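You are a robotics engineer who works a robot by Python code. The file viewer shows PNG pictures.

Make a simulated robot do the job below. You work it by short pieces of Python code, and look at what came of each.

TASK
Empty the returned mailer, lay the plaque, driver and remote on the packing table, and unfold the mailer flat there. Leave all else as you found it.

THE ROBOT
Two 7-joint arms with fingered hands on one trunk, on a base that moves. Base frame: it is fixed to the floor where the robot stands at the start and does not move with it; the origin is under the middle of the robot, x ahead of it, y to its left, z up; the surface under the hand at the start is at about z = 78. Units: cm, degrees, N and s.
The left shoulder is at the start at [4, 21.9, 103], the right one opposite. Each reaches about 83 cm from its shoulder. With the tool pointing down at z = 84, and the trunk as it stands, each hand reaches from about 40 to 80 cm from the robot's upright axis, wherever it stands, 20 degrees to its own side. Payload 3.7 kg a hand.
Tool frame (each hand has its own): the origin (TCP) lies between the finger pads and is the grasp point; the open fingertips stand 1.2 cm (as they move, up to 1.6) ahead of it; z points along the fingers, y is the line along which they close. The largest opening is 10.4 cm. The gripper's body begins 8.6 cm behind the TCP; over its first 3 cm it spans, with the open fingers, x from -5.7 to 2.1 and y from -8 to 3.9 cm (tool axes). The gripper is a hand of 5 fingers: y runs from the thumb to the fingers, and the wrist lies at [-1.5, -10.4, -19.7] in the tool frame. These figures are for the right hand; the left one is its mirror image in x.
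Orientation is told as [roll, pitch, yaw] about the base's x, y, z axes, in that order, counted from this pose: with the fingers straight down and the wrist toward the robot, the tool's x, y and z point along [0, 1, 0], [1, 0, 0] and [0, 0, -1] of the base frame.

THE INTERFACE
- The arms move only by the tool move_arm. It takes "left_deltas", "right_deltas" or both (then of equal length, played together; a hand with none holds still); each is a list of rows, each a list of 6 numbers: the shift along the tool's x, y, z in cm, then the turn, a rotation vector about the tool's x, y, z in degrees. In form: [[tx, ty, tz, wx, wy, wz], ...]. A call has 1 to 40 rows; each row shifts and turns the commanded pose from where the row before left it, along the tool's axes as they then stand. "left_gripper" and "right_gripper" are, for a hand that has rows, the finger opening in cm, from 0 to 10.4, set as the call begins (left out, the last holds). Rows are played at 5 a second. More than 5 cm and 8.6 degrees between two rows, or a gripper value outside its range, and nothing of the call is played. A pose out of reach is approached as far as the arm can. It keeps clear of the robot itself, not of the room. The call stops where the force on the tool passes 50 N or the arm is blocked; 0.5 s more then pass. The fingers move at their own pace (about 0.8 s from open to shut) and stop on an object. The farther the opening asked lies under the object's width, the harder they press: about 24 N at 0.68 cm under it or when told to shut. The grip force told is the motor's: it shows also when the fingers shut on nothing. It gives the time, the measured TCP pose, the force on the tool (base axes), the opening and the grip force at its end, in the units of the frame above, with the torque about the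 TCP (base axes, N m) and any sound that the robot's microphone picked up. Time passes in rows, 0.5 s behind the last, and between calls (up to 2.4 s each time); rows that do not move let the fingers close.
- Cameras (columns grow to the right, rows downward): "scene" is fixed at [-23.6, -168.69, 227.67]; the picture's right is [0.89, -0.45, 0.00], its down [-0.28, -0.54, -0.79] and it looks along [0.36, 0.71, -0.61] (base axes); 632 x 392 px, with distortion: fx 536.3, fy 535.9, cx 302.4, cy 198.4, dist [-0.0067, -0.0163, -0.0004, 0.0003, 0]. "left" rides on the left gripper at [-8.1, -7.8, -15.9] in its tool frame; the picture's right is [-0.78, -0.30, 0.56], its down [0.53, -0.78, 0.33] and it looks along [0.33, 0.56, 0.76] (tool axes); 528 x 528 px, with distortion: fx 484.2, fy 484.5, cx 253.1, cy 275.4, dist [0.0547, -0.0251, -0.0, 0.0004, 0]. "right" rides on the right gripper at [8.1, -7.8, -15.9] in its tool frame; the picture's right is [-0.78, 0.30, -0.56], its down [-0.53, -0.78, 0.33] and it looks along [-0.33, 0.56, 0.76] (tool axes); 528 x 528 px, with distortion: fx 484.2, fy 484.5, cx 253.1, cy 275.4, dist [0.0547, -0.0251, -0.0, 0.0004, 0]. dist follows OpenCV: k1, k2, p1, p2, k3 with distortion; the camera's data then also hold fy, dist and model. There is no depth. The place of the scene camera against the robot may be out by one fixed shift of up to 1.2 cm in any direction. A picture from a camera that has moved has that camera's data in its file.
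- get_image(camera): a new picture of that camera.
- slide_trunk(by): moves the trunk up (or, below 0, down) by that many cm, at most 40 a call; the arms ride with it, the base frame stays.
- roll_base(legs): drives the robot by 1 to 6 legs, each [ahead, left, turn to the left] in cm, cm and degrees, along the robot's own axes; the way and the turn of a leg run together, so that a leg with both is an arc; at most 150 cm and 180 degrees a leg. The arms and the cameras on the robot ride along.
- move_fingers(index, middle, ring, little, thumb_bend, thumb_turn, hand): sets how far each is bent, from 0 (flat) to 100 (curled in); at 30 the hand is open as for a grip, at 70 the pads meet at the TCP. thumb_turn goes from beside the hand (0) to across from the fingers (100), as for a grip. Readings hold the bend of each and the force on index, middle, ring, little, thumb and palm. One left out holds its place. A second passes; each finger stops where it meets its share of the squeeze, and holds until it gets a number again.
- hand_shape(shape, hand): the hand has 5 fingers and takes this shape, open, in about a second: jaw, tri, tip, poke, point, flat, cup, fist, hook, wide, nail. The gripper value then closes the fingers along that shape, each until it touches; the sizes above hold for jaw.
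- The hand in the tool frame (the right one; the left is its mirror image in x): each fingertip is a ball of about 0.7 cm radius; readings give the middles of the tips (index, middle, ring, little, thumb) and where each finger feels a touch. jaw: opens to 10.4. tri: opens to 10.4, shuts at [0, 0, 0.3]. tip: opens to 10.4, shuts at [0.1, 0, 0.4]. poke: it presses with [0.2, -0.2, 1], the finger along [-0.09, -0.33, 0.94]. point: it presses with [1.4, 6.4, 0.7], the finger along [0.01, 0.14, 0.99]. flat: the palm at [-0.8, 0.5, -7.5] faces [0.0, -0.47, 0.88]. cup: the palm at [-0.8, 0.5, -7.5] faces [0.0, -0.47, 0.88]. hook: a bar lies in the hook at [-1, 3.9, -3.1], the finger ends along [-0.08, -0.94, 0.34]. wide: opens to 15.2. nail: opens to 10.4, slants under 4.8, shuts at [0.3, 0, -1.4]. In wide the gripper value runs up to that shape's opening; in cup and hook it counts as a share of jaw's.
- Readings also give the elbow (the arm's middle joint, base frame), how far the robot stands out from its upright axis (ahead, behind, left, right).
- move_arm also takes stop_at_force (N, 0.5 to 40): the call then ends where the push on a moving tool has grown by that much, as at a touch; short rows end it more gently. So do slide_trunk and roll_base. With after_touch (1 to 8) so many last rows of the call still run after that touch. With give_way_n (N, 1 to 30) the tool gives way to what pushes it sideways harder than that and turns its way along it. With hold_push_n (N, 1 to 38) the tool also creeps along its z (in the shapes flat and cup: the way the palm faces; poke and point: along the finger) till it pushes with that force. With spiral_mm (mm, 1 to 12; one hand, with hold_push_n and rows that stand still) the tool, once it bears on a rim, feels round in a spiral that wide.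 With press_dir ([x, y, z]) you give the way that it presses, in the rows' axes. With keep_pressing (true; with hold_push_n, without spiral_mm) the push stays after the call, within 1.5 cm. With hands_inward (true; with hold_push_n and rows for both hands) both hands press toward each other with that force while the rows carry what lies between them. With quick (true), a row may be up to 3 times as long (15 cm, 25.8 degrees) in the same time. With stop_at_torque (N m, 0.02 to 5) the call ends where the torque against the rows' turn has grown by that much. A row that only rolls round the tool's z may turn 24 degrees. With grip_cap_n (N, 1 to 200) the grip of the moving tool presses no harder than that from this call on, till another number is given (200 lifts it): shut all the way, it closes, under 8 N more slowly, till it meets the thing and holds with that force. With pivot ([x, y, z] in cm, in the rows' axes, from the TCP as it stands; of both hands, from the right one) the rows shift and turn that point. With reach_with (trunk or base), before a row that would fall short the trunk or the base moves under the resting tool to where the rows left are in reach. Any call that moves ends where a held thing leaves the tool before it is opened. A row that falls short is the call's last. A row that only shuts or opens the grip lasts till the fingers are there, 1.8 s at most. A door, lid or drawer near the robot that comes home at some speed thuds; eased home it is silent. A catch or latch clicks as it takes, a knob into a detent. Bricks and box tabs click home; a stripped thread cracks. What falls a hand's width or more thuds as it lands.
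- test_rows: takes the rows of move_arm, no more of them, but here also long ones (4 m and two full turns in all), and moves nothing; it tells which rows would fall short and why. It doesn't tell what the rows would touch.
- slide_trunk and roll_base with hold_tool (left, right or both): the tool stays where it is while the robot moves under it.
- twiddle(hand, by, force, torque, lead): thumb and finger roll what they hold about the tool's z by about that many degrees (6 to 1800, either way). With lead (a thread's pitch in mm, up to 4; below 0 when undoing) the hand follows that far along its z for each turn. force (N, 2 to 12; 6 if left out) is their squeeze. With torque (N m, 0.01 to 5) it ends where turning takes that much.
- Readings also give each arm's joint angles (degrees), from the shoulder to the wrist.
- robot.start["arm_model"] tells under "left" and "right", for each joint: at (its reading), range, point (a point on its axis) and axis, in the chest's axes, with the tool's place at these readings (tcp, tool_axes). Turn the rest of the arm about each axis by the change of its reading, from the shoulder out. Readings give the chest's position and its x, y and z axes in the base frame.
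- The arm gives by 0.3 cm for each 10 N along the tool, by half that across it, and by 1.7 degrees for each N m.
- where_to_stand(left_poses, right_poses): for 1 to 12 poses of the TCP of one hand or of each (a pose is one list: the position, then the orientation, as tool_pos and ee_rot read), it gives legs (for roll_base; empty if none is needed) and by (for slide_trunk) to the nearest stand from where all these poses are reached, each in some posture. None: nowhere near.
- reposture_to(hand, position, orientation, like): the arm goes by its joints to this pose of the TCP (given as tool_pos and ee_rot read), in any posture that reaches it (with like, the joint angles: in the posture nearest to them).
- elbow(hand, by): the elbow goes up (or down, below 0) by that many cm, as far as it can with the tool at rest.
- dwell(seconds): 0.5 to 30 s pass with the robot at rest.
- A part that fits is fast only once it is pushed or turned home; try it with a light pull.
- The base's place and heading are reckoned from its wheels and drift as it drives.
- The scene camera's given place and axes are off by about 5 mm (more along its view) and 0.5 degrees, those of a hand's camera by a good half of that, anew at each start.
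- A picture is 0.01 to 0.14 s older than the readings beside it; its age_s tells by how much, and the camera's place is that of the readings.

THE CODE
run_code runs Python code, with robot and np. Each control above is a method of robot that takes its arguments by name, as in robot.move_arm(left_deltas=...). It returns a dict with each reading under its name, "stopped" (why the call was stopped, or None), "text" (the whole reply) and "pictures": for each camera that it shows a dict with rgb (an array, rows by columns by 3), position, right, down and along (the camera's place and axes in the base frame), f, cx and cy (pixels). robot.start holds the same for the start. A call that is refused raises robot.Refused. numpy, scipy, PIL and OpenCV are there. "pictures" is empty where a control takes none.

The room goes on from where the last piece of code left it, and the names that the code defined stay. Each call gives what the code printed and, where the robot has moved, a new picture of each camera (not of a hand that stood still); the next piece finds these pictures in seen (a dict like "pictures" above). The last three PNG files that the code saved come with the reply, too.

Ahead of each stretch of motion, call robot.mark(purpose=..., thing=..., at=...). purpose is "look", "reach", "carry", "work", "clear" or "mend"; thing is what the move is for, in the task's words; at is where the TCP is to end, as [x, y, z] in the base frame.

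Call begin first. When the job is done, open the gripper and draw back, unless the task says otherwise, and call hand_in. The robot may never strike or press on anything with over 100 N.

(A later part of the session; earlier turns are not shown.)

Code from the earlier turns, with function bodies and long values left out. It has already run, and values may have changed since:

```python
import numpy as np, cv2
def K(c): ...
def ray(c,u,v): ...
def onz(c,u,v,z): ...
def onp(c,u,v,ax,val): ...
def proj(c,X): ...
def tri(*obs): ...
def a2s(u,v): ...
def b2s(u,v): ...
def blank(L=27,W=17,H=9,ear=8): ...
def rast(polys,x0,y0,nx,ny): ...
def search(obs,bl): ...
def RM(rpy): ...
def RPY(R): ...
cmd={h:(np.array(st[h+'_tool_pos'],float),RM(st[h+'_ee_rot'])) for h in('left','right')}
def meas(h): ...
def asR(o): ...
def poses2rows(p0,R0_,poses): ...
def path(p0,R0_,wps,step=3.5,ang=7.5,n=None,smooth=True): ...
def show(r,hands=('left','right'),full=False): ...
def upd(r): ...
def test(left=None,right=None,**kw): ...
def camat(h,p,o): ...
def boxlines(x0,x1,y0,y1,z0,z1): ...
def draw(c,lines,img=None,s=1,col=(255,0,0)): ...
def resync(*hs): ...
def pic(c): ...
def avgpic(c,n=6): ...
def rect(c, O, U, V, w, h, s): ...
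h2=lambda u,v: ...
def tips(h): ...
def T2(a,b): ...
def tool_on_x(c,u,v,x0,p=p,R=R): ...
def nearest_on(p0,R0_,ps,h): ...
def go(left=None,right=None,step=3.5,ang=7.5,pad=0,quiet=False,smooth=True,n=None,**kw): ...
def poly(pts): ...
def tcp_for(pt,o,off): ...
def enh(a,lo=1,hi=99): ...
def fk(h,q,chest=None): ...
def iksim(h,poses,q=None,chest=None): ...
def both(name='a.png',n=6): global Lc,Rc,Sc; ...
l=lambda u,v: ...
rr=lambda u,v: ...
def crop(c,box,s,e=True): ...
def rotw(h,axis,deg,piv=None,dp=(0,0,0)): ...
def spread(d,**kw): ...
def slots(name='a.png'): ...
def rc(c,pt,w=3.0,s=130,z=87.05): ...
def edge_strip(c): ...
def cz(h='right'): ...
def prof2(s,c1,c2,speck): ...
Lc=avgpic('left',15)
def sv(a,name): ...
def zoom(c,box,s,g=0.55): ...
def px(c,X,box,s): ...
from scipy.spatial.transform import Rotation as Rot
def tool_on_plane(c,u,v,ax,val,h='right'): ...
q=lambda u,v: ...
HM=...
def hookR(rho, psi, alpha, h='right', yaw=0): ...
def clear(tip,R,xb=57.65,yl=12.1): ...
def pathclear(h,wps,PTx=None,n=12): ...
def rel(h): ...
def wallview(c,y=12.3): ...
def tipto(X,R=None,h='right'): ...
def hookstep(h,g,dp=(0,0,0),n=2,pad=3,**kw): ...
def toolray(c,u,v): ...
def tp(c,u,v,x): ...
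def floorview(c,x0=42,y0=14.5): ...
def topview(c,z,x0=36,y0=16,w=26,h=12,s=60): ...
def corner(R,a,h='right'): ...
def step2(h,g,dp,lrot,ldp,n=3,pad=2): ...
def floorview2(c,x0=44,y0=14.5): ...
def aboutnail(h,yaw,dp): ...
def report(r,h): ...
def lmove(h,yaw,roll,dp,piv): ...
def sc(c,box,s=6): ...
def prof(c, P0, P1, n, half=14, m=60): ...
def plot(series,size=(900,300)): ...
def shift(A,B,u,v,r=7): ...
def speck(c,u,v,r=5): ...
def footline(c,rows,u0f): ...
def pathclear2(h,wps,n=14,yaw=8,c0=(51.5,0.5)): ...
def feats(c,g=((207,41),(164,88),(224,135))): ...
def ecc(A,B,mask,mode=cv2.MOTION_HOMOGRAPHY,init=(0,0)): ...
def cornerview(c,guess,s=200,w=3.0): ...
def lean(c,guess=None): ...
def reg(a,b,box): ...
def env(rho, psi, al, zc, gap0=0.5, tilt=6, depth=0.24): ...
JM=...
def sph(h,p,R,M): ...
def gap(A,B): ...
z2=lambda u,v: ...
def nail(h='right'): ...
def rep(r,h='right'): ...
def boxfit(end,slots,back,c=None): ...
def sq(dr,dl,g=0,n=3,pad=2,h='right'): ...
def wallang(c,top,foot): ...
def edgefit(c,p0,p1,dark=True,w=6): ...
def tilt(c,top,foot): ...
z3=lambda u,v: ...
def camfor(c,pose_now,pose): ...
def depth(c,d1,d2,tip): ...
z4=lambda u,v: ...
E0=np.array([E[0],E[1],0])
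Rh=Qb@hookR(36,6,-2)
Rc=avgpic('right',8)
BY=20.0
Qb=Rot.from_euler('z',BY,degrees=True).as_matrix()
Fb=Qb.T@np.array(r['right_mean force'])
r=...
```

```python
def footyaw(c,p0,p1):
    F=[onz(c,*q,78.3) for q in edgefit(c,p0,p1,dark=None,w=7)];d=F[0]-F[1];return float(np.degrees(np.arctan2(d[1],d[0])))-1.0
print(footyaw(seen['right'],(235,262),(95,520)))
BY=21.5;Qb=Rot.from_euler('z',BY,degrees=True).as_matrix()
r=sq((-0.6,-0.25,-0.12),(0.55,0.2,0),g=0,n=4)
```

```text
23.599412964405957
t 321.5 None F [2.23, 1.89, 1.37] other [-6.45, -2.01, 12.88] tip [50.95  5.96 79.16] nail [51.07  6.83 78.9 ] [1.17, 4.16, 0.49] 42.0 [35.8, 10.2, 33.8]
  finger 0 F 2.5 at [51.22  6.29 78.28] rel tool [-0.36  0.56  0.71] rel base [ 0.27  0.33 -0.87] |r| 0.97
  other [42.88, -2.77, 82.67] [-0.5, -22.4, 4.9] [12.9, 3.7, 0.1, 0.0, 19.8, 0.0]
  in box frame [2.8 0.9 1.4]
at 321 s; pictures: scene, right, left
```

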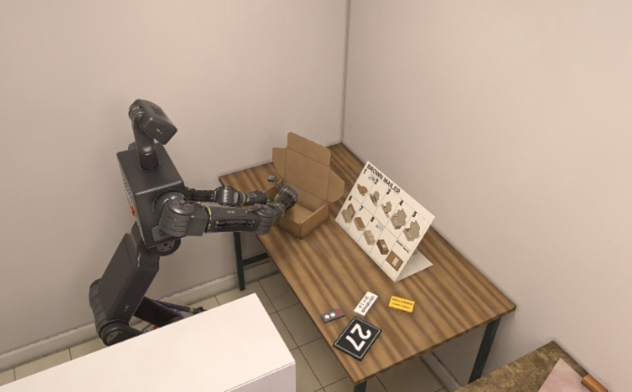

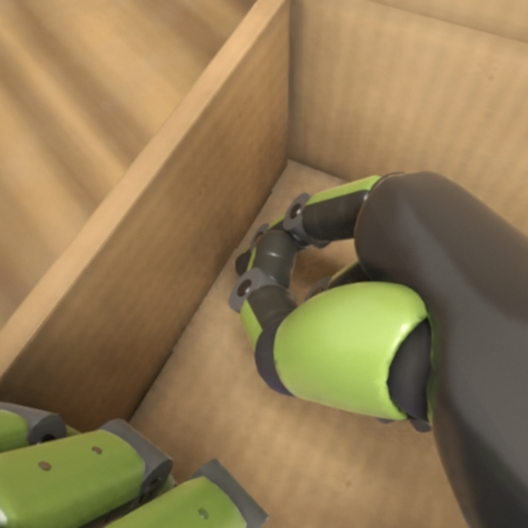

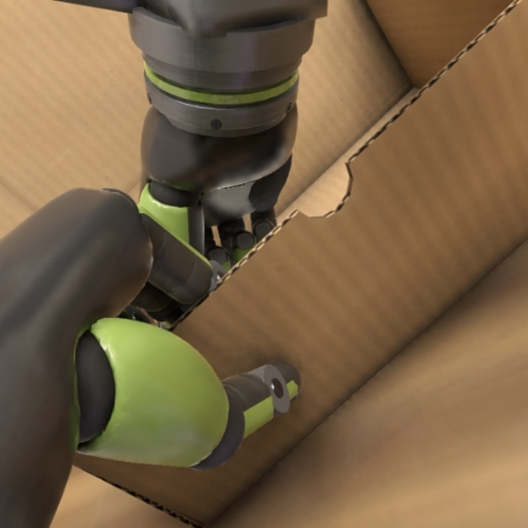

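```python
p0,R0_=cmd['right']
robot.mark(purpose='clear',thing='mailer',at=[48,-14,94])
wr=[(p0+[0.8,-1.0,2.5],None,1.5),(p0+[1.5,-4.5,8.5],None,3),((48.5,-13,94),(15,-5,50))]
B=sph('left',*meas('left'),JM);print(min(gap(sph('right',p_,R_,HM),B)[0] for p_,R_ in path(*cmd['right'],wr,n=20)))
pathclear2('right',wr,n=14,yaw=24,c0=(53.3,-4.8))
test(right=wr)
```

```text
(1.5, 'tC', 'iP')
{'floor': (0.9, 'tip'), 'back': (2.6, 'dip'), 'left': (1.8, 'tip'), 'front': (3.5, 'tC'), 'right': (7.7, 'palmL2')}
9 rows: every row is in reach
right fingertips at the last pose, as now bent (base frame): [[50.0, -8.9, 94.4], [49.4, -15.3, 99.5], [50.5, -16.6, 99.6], [51.4, -17.4, 99.7], [49.3, -10.1, 97.5]]
at 321 s; pictures: scene
```

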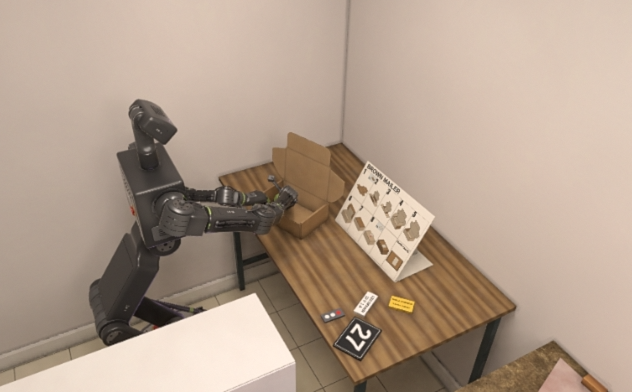

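```python
def boxT(back,yaw,tilt):
    # back: middle of the bottom back edge on the table; returns map from box coords (x from front wall, y from middle, z from underside)
    Q=Rot.from_euler('yz',[tilt,yaw],degrees=True).as_matrix();b=np.array([back[0],back[1],77.97])
    return (lambda X:b+Q@(np.array(X,float)-[17.7,0,0])),Q
for yaw,tl in((-8,38),(-15,38),(0,38)):
    T,Q=boxT((55.5,-13.5),yaw,tl)
    tab=T((4,-12.85,0));Rk=Q@hookR(125,20,0);tipk=tab-Rk@np.array([0.45,0.6,0.55])
    A=sph('right',*tipto(tipk,Rk),HM)
    print(yaw,'tab',tab.round(1),'pinch',T((0,5.7,4.8)).round(1),'R',RPY(Rk),'wrist',A['wrist'][0].round(0),'cam',A['cam'][0].round(0),'lowest',sorted((round(float(v[0][2]-v[1]),1),k,round(float(v[0][0]+v[1]),1)) for k,v in A.items())[:3])
    print('   lid top',T((21,-12,34)).round(0),T((21,12,34)).round(0),'flaps',T((19,-21,11)).round(0),T((20,-20,25)).round(0),T((19,21,11)).round(0),T((20,20,25)).round(0))
T,Q=boxT((55.5,-13.5),-8,38);tab=T((4,-12.85,0));Rk=Q@hookR(125,20,0);tipk=tab-Rk@np.array([0.45,0.6,0.55])
wr2=wr+[((44,-30,96),(45,-10,45)),tipto(tipk+Q@[0,-4,-2.5],Rk),tipto(tipk,Rk)]
r=test(right=wr2)
```

```text
-8 tab [ 43.  -24.7  86.4] pinch [45.4 -6.3 92.6] R [120.76  16.91 -12.77] wrist [ 20. -35.  79.] cam [ 25. -38.  88.] lowest [(74.6, 'wrist', 23.9), (75.5, 'palmL2', 27.0), (75.9, 'palmL', 30.3)]
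   lid top [ 77. -29. 103.] [ 80.  -5. 103.] flaps [ 60. -35.  86.] [ 70. -36.  96.] [66.  6. 86.] [75.  4. 96.]
-15 tab [ 41.7 -23.1  86.4] pinch [46.4 -5.1 92.6] R [120.76  16.91 -19.77] wrist [ 17. -31.  79.] cam [ 22. -34.  88.] lowest [(74.6, 'wrist', 21.5), (75.5, 'palmL2', 24.9), (75.9, 'palmL', 28.4)]
   lid top [ 75. -31. 103.] [ 81.  -8. 103.] flaps [ 58. -36.  86.] [ 67. -37.  96.] [68.  5. 86.] [77.  1. 96.]
0 tab [ 44.7 -26.4  86.4] pinch [44.5 -7.8 92.6] R [120.76  16.91  -4.77] wrist [ 23. -40.  79.] cam [ 28. -42.  88.] lowest [(74.6, 'wrist', 27.3), (75.5, 'palmL2', 29.9), (75.9, 'palmL', 32.9)]
   lid top [ 79. -26. 103.] [ 79.  -2. 103.] flaps [ 63. -34.  86.] [ 73. -34.  96.] [63.  8. 86.] [73.  6. 96.]
28 rows: every row is in reach
right fingertips at the last pose, as now bent (base frame): [[40.2, -23.8, 86.9], [33.3, -26.6, 83.5], [32.6, -26.1, 82.1], [32.3, -25.8, 80.9], [38.1, -26.4, 86.2]]
at 321 s; pictures: scene
```

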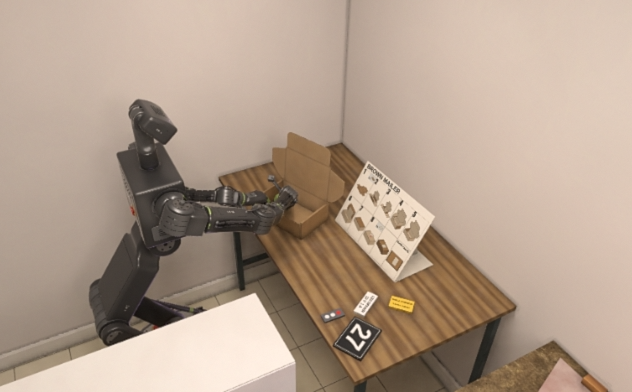

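```python
wr3=wr+[((44,-31,98),(45,-5,35))]
robot.mark(purpose='clear',thing='mailer',at=[44,-31,98])
r=go(right=wr3,quiet=True);show(r,('right',));print(r['left_force'])
if not r['stopped']:
    r=robot.hand_shape(shape='point',hand='right');upd(r);print(r['right_fingertips'][0],r['right_bend'])
both('a.png')
```

```text
t 324.8 stopped None
right pos [43.6, -30.89, 98.3] rot [44.5, -5.1, 35.0] F [-0.2, 0.4, -0.1] T [0.02, 0.0, 0.03] open 9.58 grip 0.1 ff [0.0, 0.1, 0.0, 0.0, 0.0, 0.0]
   q [69.2, 62.2, -75.4, 88.2, 135.2, -54.6, -16.8] elbow [15.45, -60.38, 113.07]
    left_touch: [[-0.74, 0.23, 0.33], [0.9, -0.3, 0.11], -, -, [-0.47, -0.19, 0.37]] | right joints allow a turn about the tool's z of: [170.0, -80.0]
[-4.8, -0.2, 11.9]
[1.42, 6.32, 0.04] [29.0, 100.0, 100.0, 100.0, 98.0, 87.0]
at 326 s; pictures: scene, right, a.png
```

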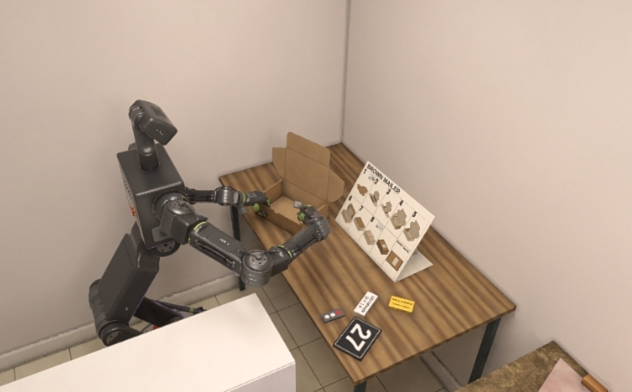

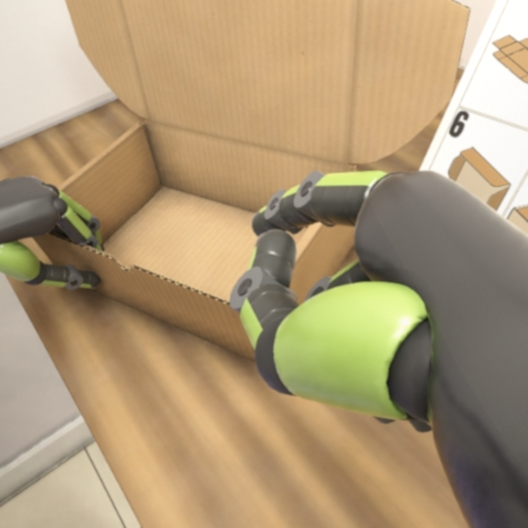

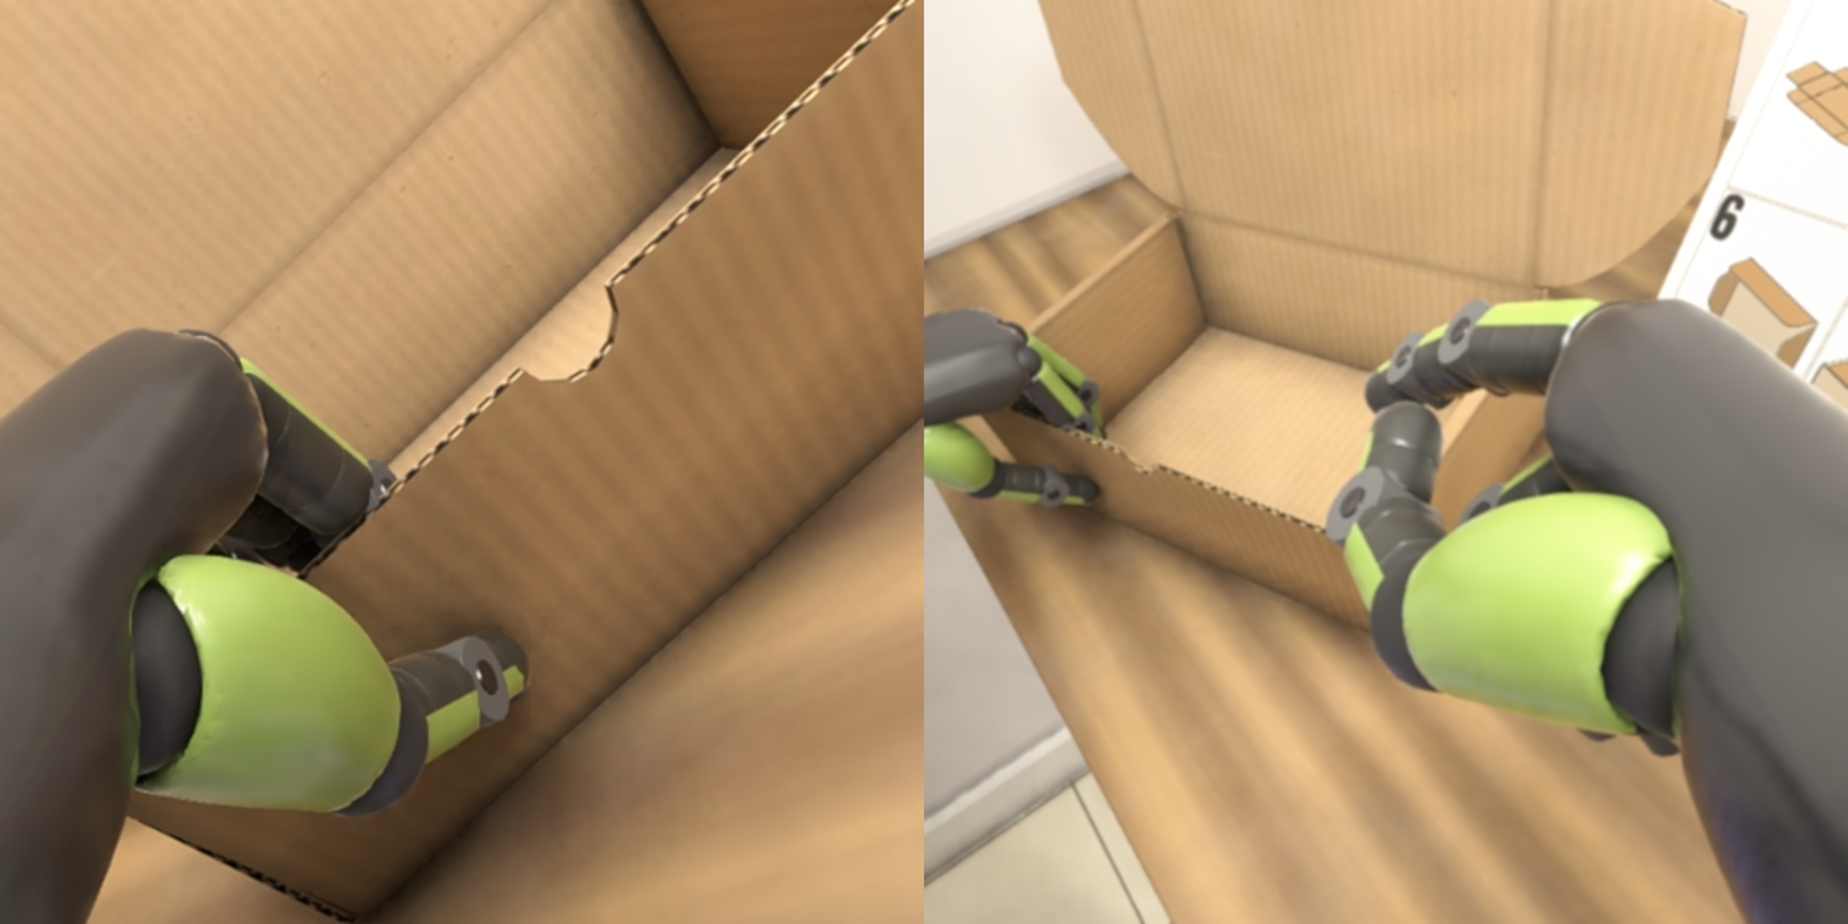

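```python
robot.mark(purpose='carry',thing='mailer',at=[38.6,-8.3,82.9])
r=go(left=[((42.7,-2.8,82.8),(0,-22,8))],n=2,left_gripper=0,grip_cap_n=200,quiet=True);print(r['stopped'],r['left_force'],r['left_finger forces'])
if not r['stopped']:
    r=go(left=[((40.5,-5,82.85),(0,-22,-6),1.2),((38.6,-8.3,82.9),(0,-22,-14),1.2)],ang=4,quiet=True,stop_at_force=10);rep(r,'left')
both('a.png')
```

```text
None [-0.7, 0.3, -0.1] [18.3, 4.4, 0.1, 0.0, 21.7, 0.1]
t 330.4 None F [-0.1, -0.7, 0.1] other [1.5, 0.3, -0.3] tip [39.11 -8.92 82.81] nail [39.74 -9.53 82.58] [-0.7, 0.57, 0.4] 70.0 [0.0, -21.8, -13.9]
  finger 0 F 21.0 at [38.81 -8.93 82.74] rel tool [-0.08 -0.3  -0.04] rel base [-0.3  -0.01 -0.07] |r| 0.31
  finger 1 F 4.3 at [38.46 -7.09 82.83] rel tool [-0.13 -0.38 -0.19] rel base [-0.44 -0.02  0.04] |r| 0.44
  finger 4 F 25.6 at [38.42 -8.8  82.52] rel tool [0.15 0.32 0.29] rel base [ 0.43  0.05 -0.15] |r| 0.46
  other [43.72, -30.85, 98.2] [44.5, -5.0, 35.1] [0.1, 0.1, 0.0, 0.1, 0.0, 0.0]
at 330 s; pictures: scene, left, a.png
```

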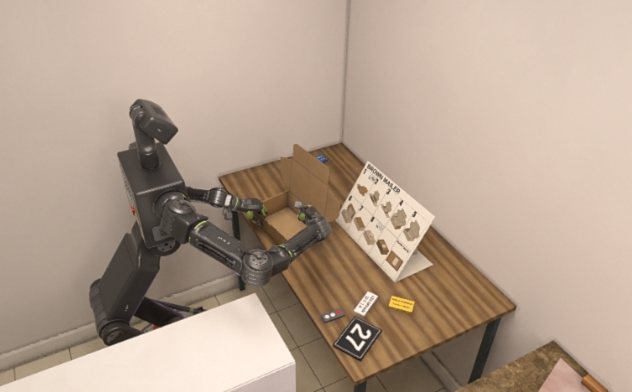

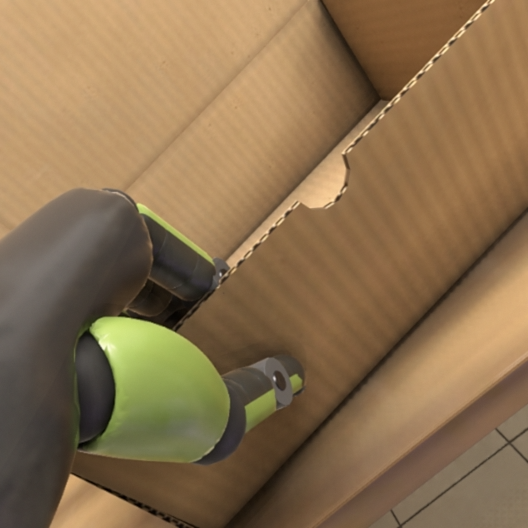

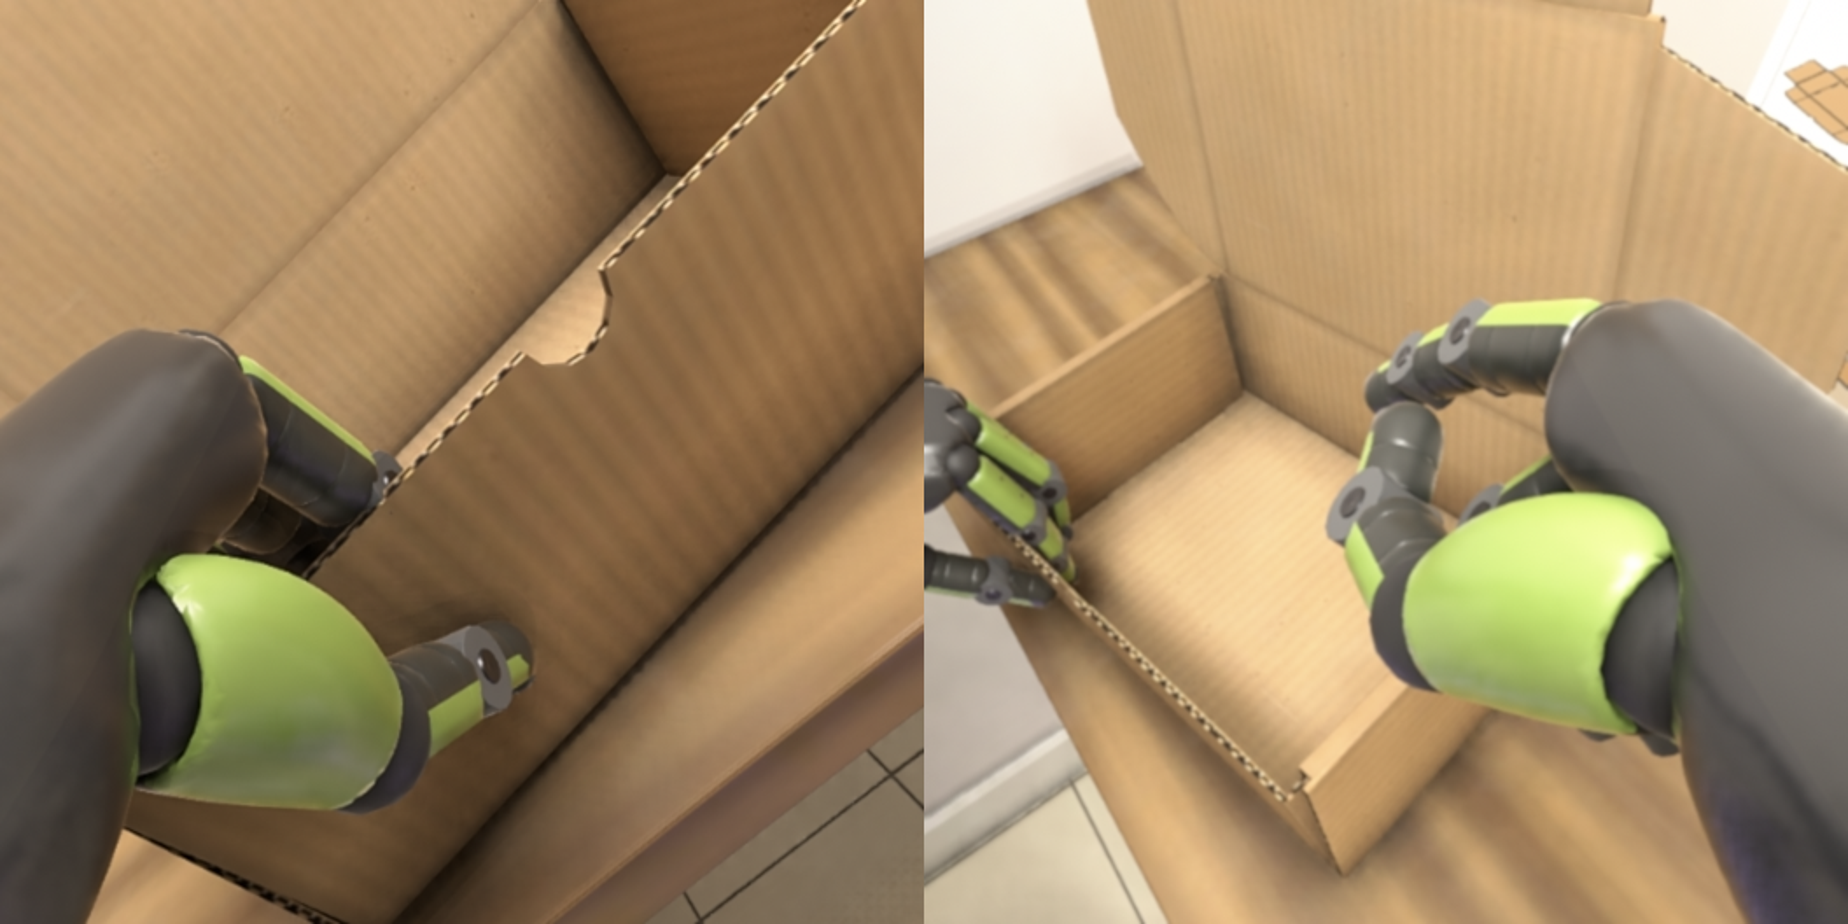

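```python
P=[onz(Lc,*l(u,v),77.97) for u,v in((400,915),(920,372))];d=P[0]-P[1];yw=np.degrees(np.arctan2(-d[0],d[1]));print(np.round(P,2),yw)
print(onz(Rc,*rr(1343,873),77.97).round(2),onz(Rc,*rr(1246,392),78.25).round(2),onz(Rc,*rr(1075,520),78.25).round(2))
robot.mark(purpose='mend',thing='front wall of the mailer',at=[38.6,-8.6,85.4])
r=go(left=[(cmd['left'][0],None)],n=1,left_gripper=2.2,quiet=True);print(r['stopped'],r['left_opening'])
if not r['stopped'] and r['left_opening']>1.5:
    r=go(left=[((38.55,-8.5,85.4),(0,-8,yw-2))],quiet=True);print(r['stopped'],r['left_force'])
    if not r['stopped']:
        r=robot.move_arm(left_deltas=[[0]*6]*2,left_gripper=0);upd(r);rep(r,'left')
both('a.png')
```

```text
[[ 37.99  -1.77  77.97]
 [ 40.87 -20.88  77.97]] 8.58666897644526
[ 42.33 -27.33  77.97] [55.25  1.85 78.25] [41.54 -0.81 78.25]
None 2.21
None [-0.4, -0.5, 0.1]
t 334.4 None F [0.24, -0.16, 0.55] other [-0.11, -0.03, 0.06] tip [39.   -8.79 85.39] nail [39.73 -9.16 84.99] [-0.45, 0.47, 0.36] 70.0 [-0.2, -8.2, 6.3]
  finger 0 F 12.7 at [38.67 -8.89 85.32] rel tool [-0.06 -0.35  0.02] rel base [-0.33 -0.1  -0.07] |r| 0.36
  finger 1 F 3.6 at [38.32 -7.41 85.43] rel tool [ 0.   -0.57 -0.07] rel base [-0.57 -0.06 -0.01] |r| 0.57
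  finger 2 F 3.5 at [37.91 -5.69 85.7 ] rel tool [-0.07 -0.54 -0.14] rel base [-0.54 -0.13  0.06] |r| 0.56
  finger 4 F 20.1 at [38.16 -8.38 85.41] rel tool [ 0.03  0.47 -0.03] rel base [0.45 0.08 0.1 ] |r| 0.47
  other [43.71, -30.85, 98.2] [44.5, -5.0, 35.1] [0.1, 0.0, 0.0, 0.1, 0.1, 0.0]
at 334 s; pictures: scene, left, a.png
```

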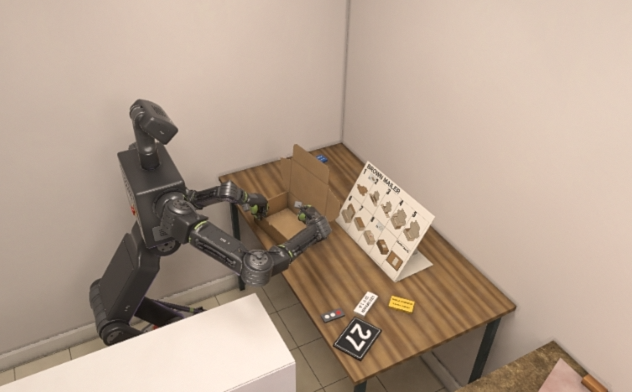

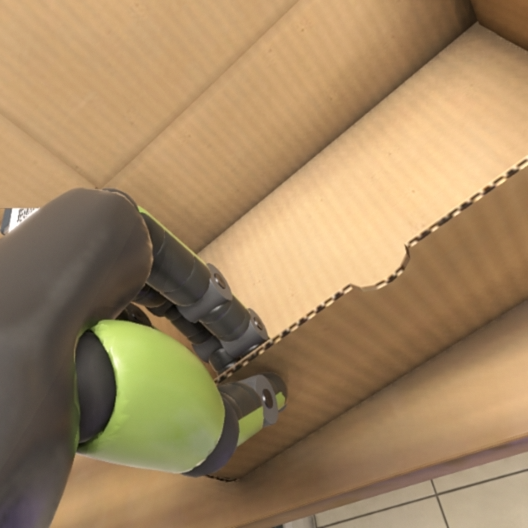

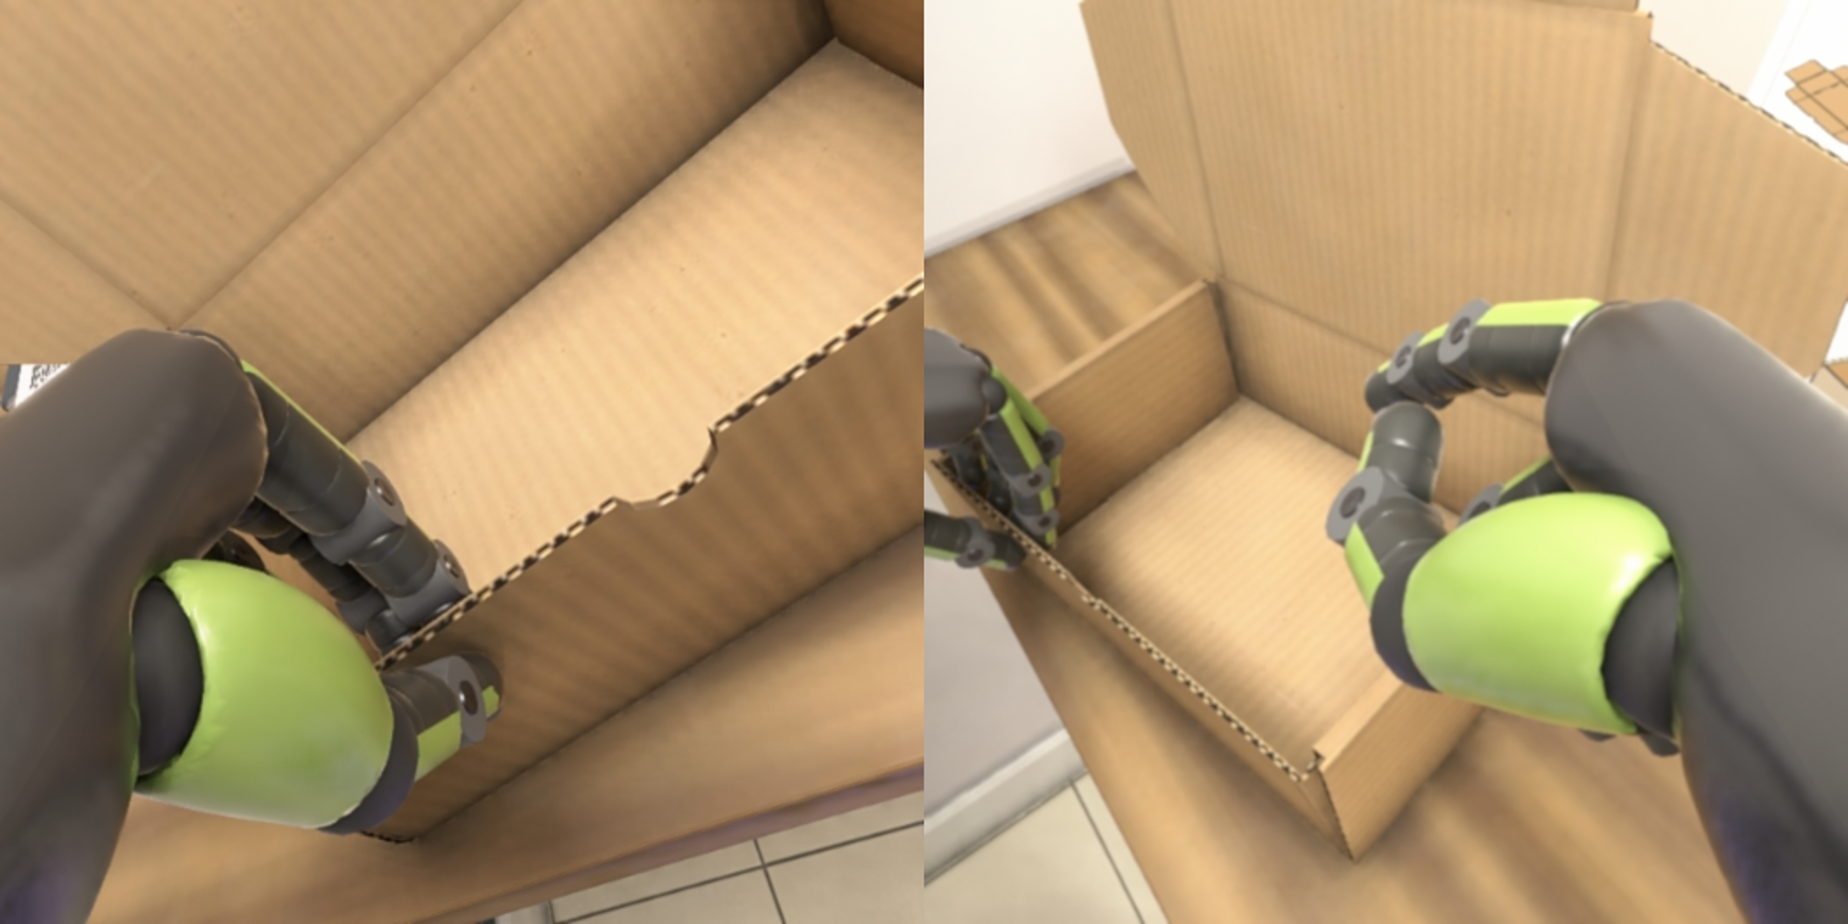

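```python
robot.mark(purpose='carry',thing='mailer',at=[38.3,-9.0,85.4])
r=go(left=[((38.3,-9.0,85.45),(0,-8,-11))],ang=4,quiet=True,pad=1);rep(r,'left')
both('a.png')
```

```text
t 336.1 None F [0.2, 0.5, 1.0] other [-0.2, 0.6, -0.1] tip [38.79 -9.58 85.35] nail [ 39.37 -10.14  84.95] [-0.53, 0.64, 0.39] 69.0 [0.2, -8.3, -11.1]
  finger 0 F 16.3 at [38.3  -9.58 85.3 ] rel tool [-0.09 -0.48 -0.02] rel base [-0.49  0.   -0.05] |r| 0.49
  finger 1 F 3.5 at [38.17 -8.   85.5 ] rel tool [-0.28 -0.52 -0.08] rel base [-0.57 -0.17  0.  ] |r| 0.6
  finger 2 F 0.5 at [38.02 -6.27 85.71] rel tool [-0.27 -0.55 -0.01] rel base [-0.59 -0.16 -0.07] |r| 0.61
  finger 4 F 19.8 at [38.13 -8.92 85.43] rel tool [0.1  0.67 0.02] rel base [ 0.67 -0.03  0.08] |r| 0.68
  other [43.72, -30.86, 98.2] [44.5, -5.0, 35.1] [0.1, 0.0, 0.0, 0.1, 0.0, 0.0]
at 336 s; pictures: scene, left, a.png
```

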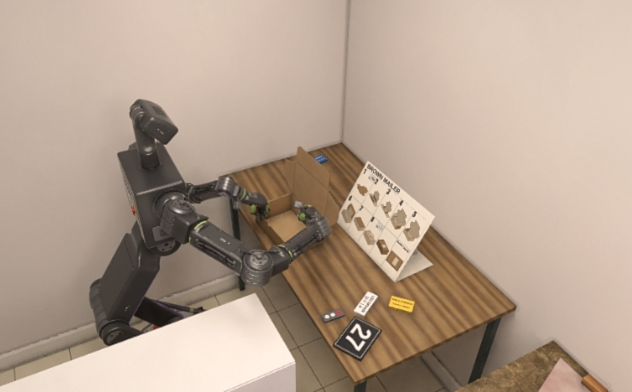

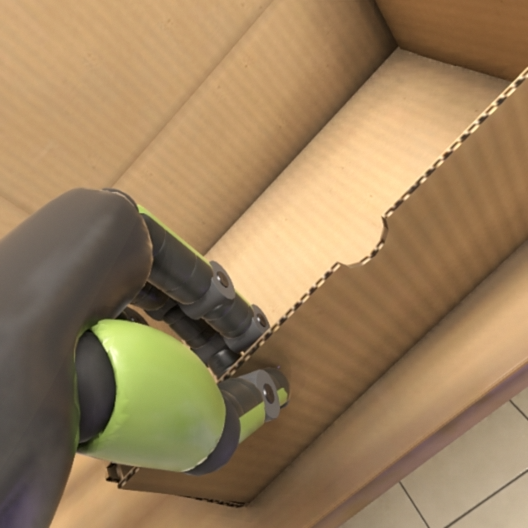

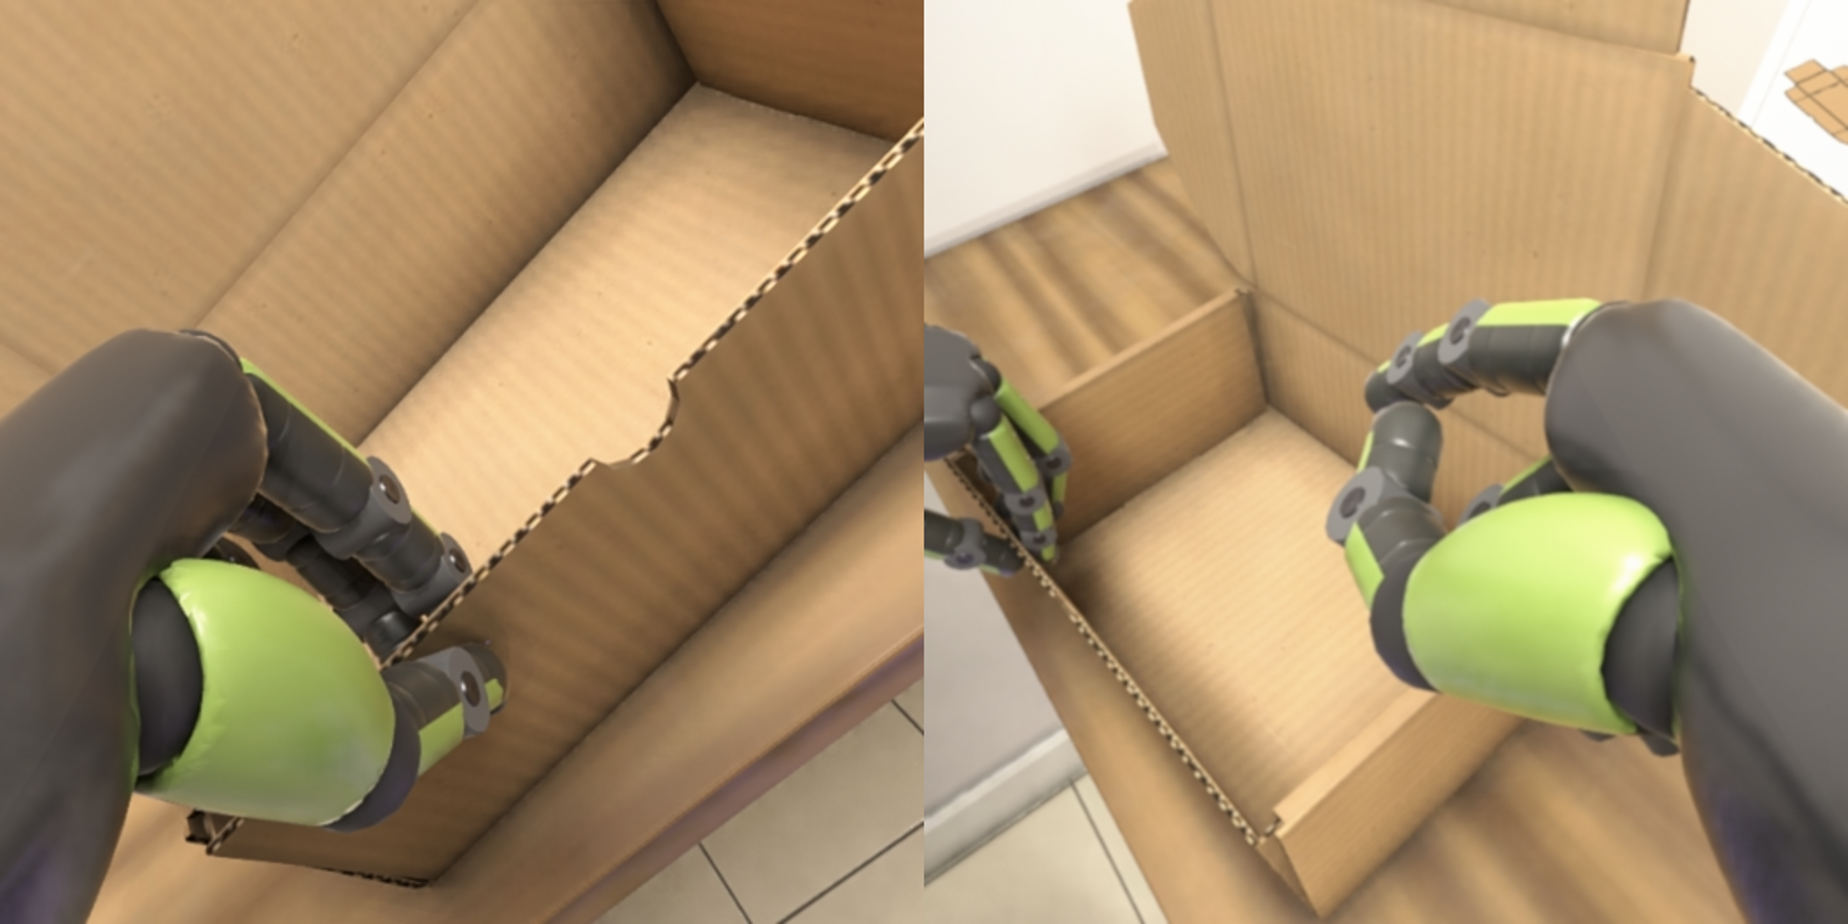

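```python
FRc=onz(Rc,*rr(1322,917),77.97);BLc=onz(Rc,*rr(1268,407),78.25);FLc=onz(Lc,*l(432,884),77.97);BRc=onz(Lc,*l(698,84),78.25);print(FRc.round(1),BLc.round(1),FLc.round(1),BRc.round(1))
P=[onz(Lc,*l(u,v),77.97) for u,v in((440,878),(920,428))];d=P[0]-P[1];yw=np.degrees(np.arctan2(-d[0],d[1]));print(yw)
Qy=Rot.from_euler('z',yw,degrees=True).as_matrix();p0,R0_=cmd['left']
piv=np.array([p0[0],p0[1],77.97])+Qy@[18.2,0,0];ax=Qy[:,1];wl=[]
for k in range(1,7):
    s=k/6;Q1=Rot.from_rotvec(ax*np.radians(36*s)).as_matrix();Q2=Rot.from_rotvec(ax*np.radians(26*s)).as_matrix()
    wl.append((piv+Q1@(p0-piv)+np.array([-2.0,0.8,0])*s,Rot.from_euler('z',6*s,degrees=True).as_matrix()@Q2@R0_,1.6))
print(wl[-1][0].round(1),RPY(wl[-1][1]));test(left=wl)
```

```text
[ 40.7 -28.2  78. ] [55.5 -0.5 78.2] [37.9 -1.6 78. ] [ 57.  -25.9  78.2]
4.654710185555606
[44.1 -7.6 94.7] [-7.11 17.03 -5.57]
8 rows: every row is in reach
left fingertips at the last pose, as now bent (base frame): [[44.5, -8.0, 94.4], [44.4, -6.4, 94.5], [44.2, -4.7, 94.7], [44.9, -3.2, 95.6], [43.4, -7.5, 94.9]]
at 336 s; pictures: scene
```

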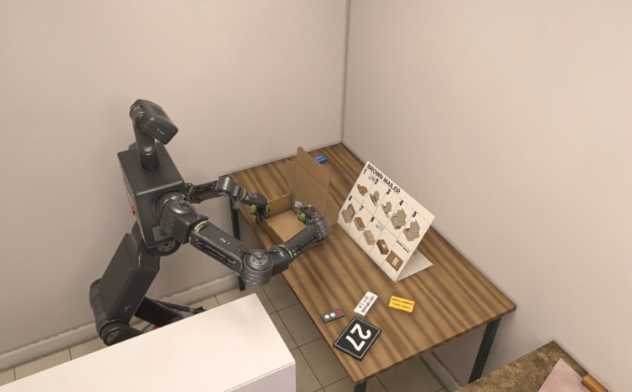

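```python
wr=[((39,-39,100),(60,0,25),3),((37,-39,98),(80,8,10),3)]
r=test(left=wl,right=wr)
robot.mark(purpose='work',thing='tip the mailer back to reach its tabs',at=[float(v) for v in wl[-1][0].round(1)])
r=go(left=wl,right=wr,quiet=True,stop_at_force=8);rep(r,'left');show(r,('right',))
both('a.png')
```

```text
8 rows: every row is in reach
left fingertips at the last pose, as now bent (base frame): [[44.5, -8.0, 94.4], [44.4, -6.4, 94.5], [44.2, -4.7, 94.7], [44.9, -3.2, 95.6], [43.4, -7.5, 94.9]]
right fingertips at the last pose, as now bent (base frame): [[43.0, -37.5, 98.9], [37.1, -44.7, 98.6], [36.7, -45.6, 97.2], [36.7, -46.2, 96.1], [40.5, -40.5, 100.2]]
t 343.1 None F [0.8, -0.4, -0.3] other [0.2, -0.1, 0.0] tip [44.42 -8.39 94.37] nail [44.84 -8.93 93.77] [-0.67, 0.56, 0.41] 70.0 [-7.2, 16.6, -5.5]
  finger 0 F 15.6 at [44.07 -8.39 94.64] rel tool [-0.06 -0.41 -0.15] rel base [-0.35 -0.01  0.27] |r| 0.44
  finger 1 F 3.3 at [44.07 -6.6  94.62] rel tool [-0.05 -0.41 -0.11] rel base [-0.36 -0.    0.23] |r| 0.43
  finger 2 F 4.0 at [43.88 -4.98 94.72] rel tool [-0.08 -0.38 -0.09] rel base [-0.34 -0.04  0.2 ] |r| 0.4
  finger 3 F 0.4 at [44.31 -3.38 95.68] rel tool [-0.04 -0.6  -0.02] rel base [-0.57  0.02  0.2 ] |r| 0.6
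  finger 4 F 22.8 at [43.66 -7.45 94.63] rel tool [0.19 0.47 0.12] rel base [ 0.42  0.13 -0.27] |r| 0.52
  other [36.77, -38.83, 98.33] [79.4, 8.2, 9.8] [0.0, 0.0, 0.0, 0.0, 0.0, 0.0]
t 343.1 stopped None
right pos [36.77, -38.83, 98.33] rot [79.4, 8.2, 9.8] F [0.2, -0.1, 0.0] T [-0.01, -0.02, -0.01] open 9.58 grip 0.1 ff [0.0, 0.0, 0.0, 0.0, 0.0, 0.0]
   q [8.2, 78.9, -28.7, 96.9, 164.2, -49.1, -13.0] elbow [2.63, -63.71, 112.07]
    left_touch: [[-0.73, 0.15, 0.26], [1.05, -0.01, 0.1], [2.63, -0.37, -0.09], [4.13, -0.38, -1.29], [0.18, -0.33, 0.3]] | left joints allow a turn about the tool's z of: [130.0, -120.0] | right joints allow a turn about the tool's z of: [140.0, -100.0]
at 343 s; pictures: scene, right, left, a.png
```

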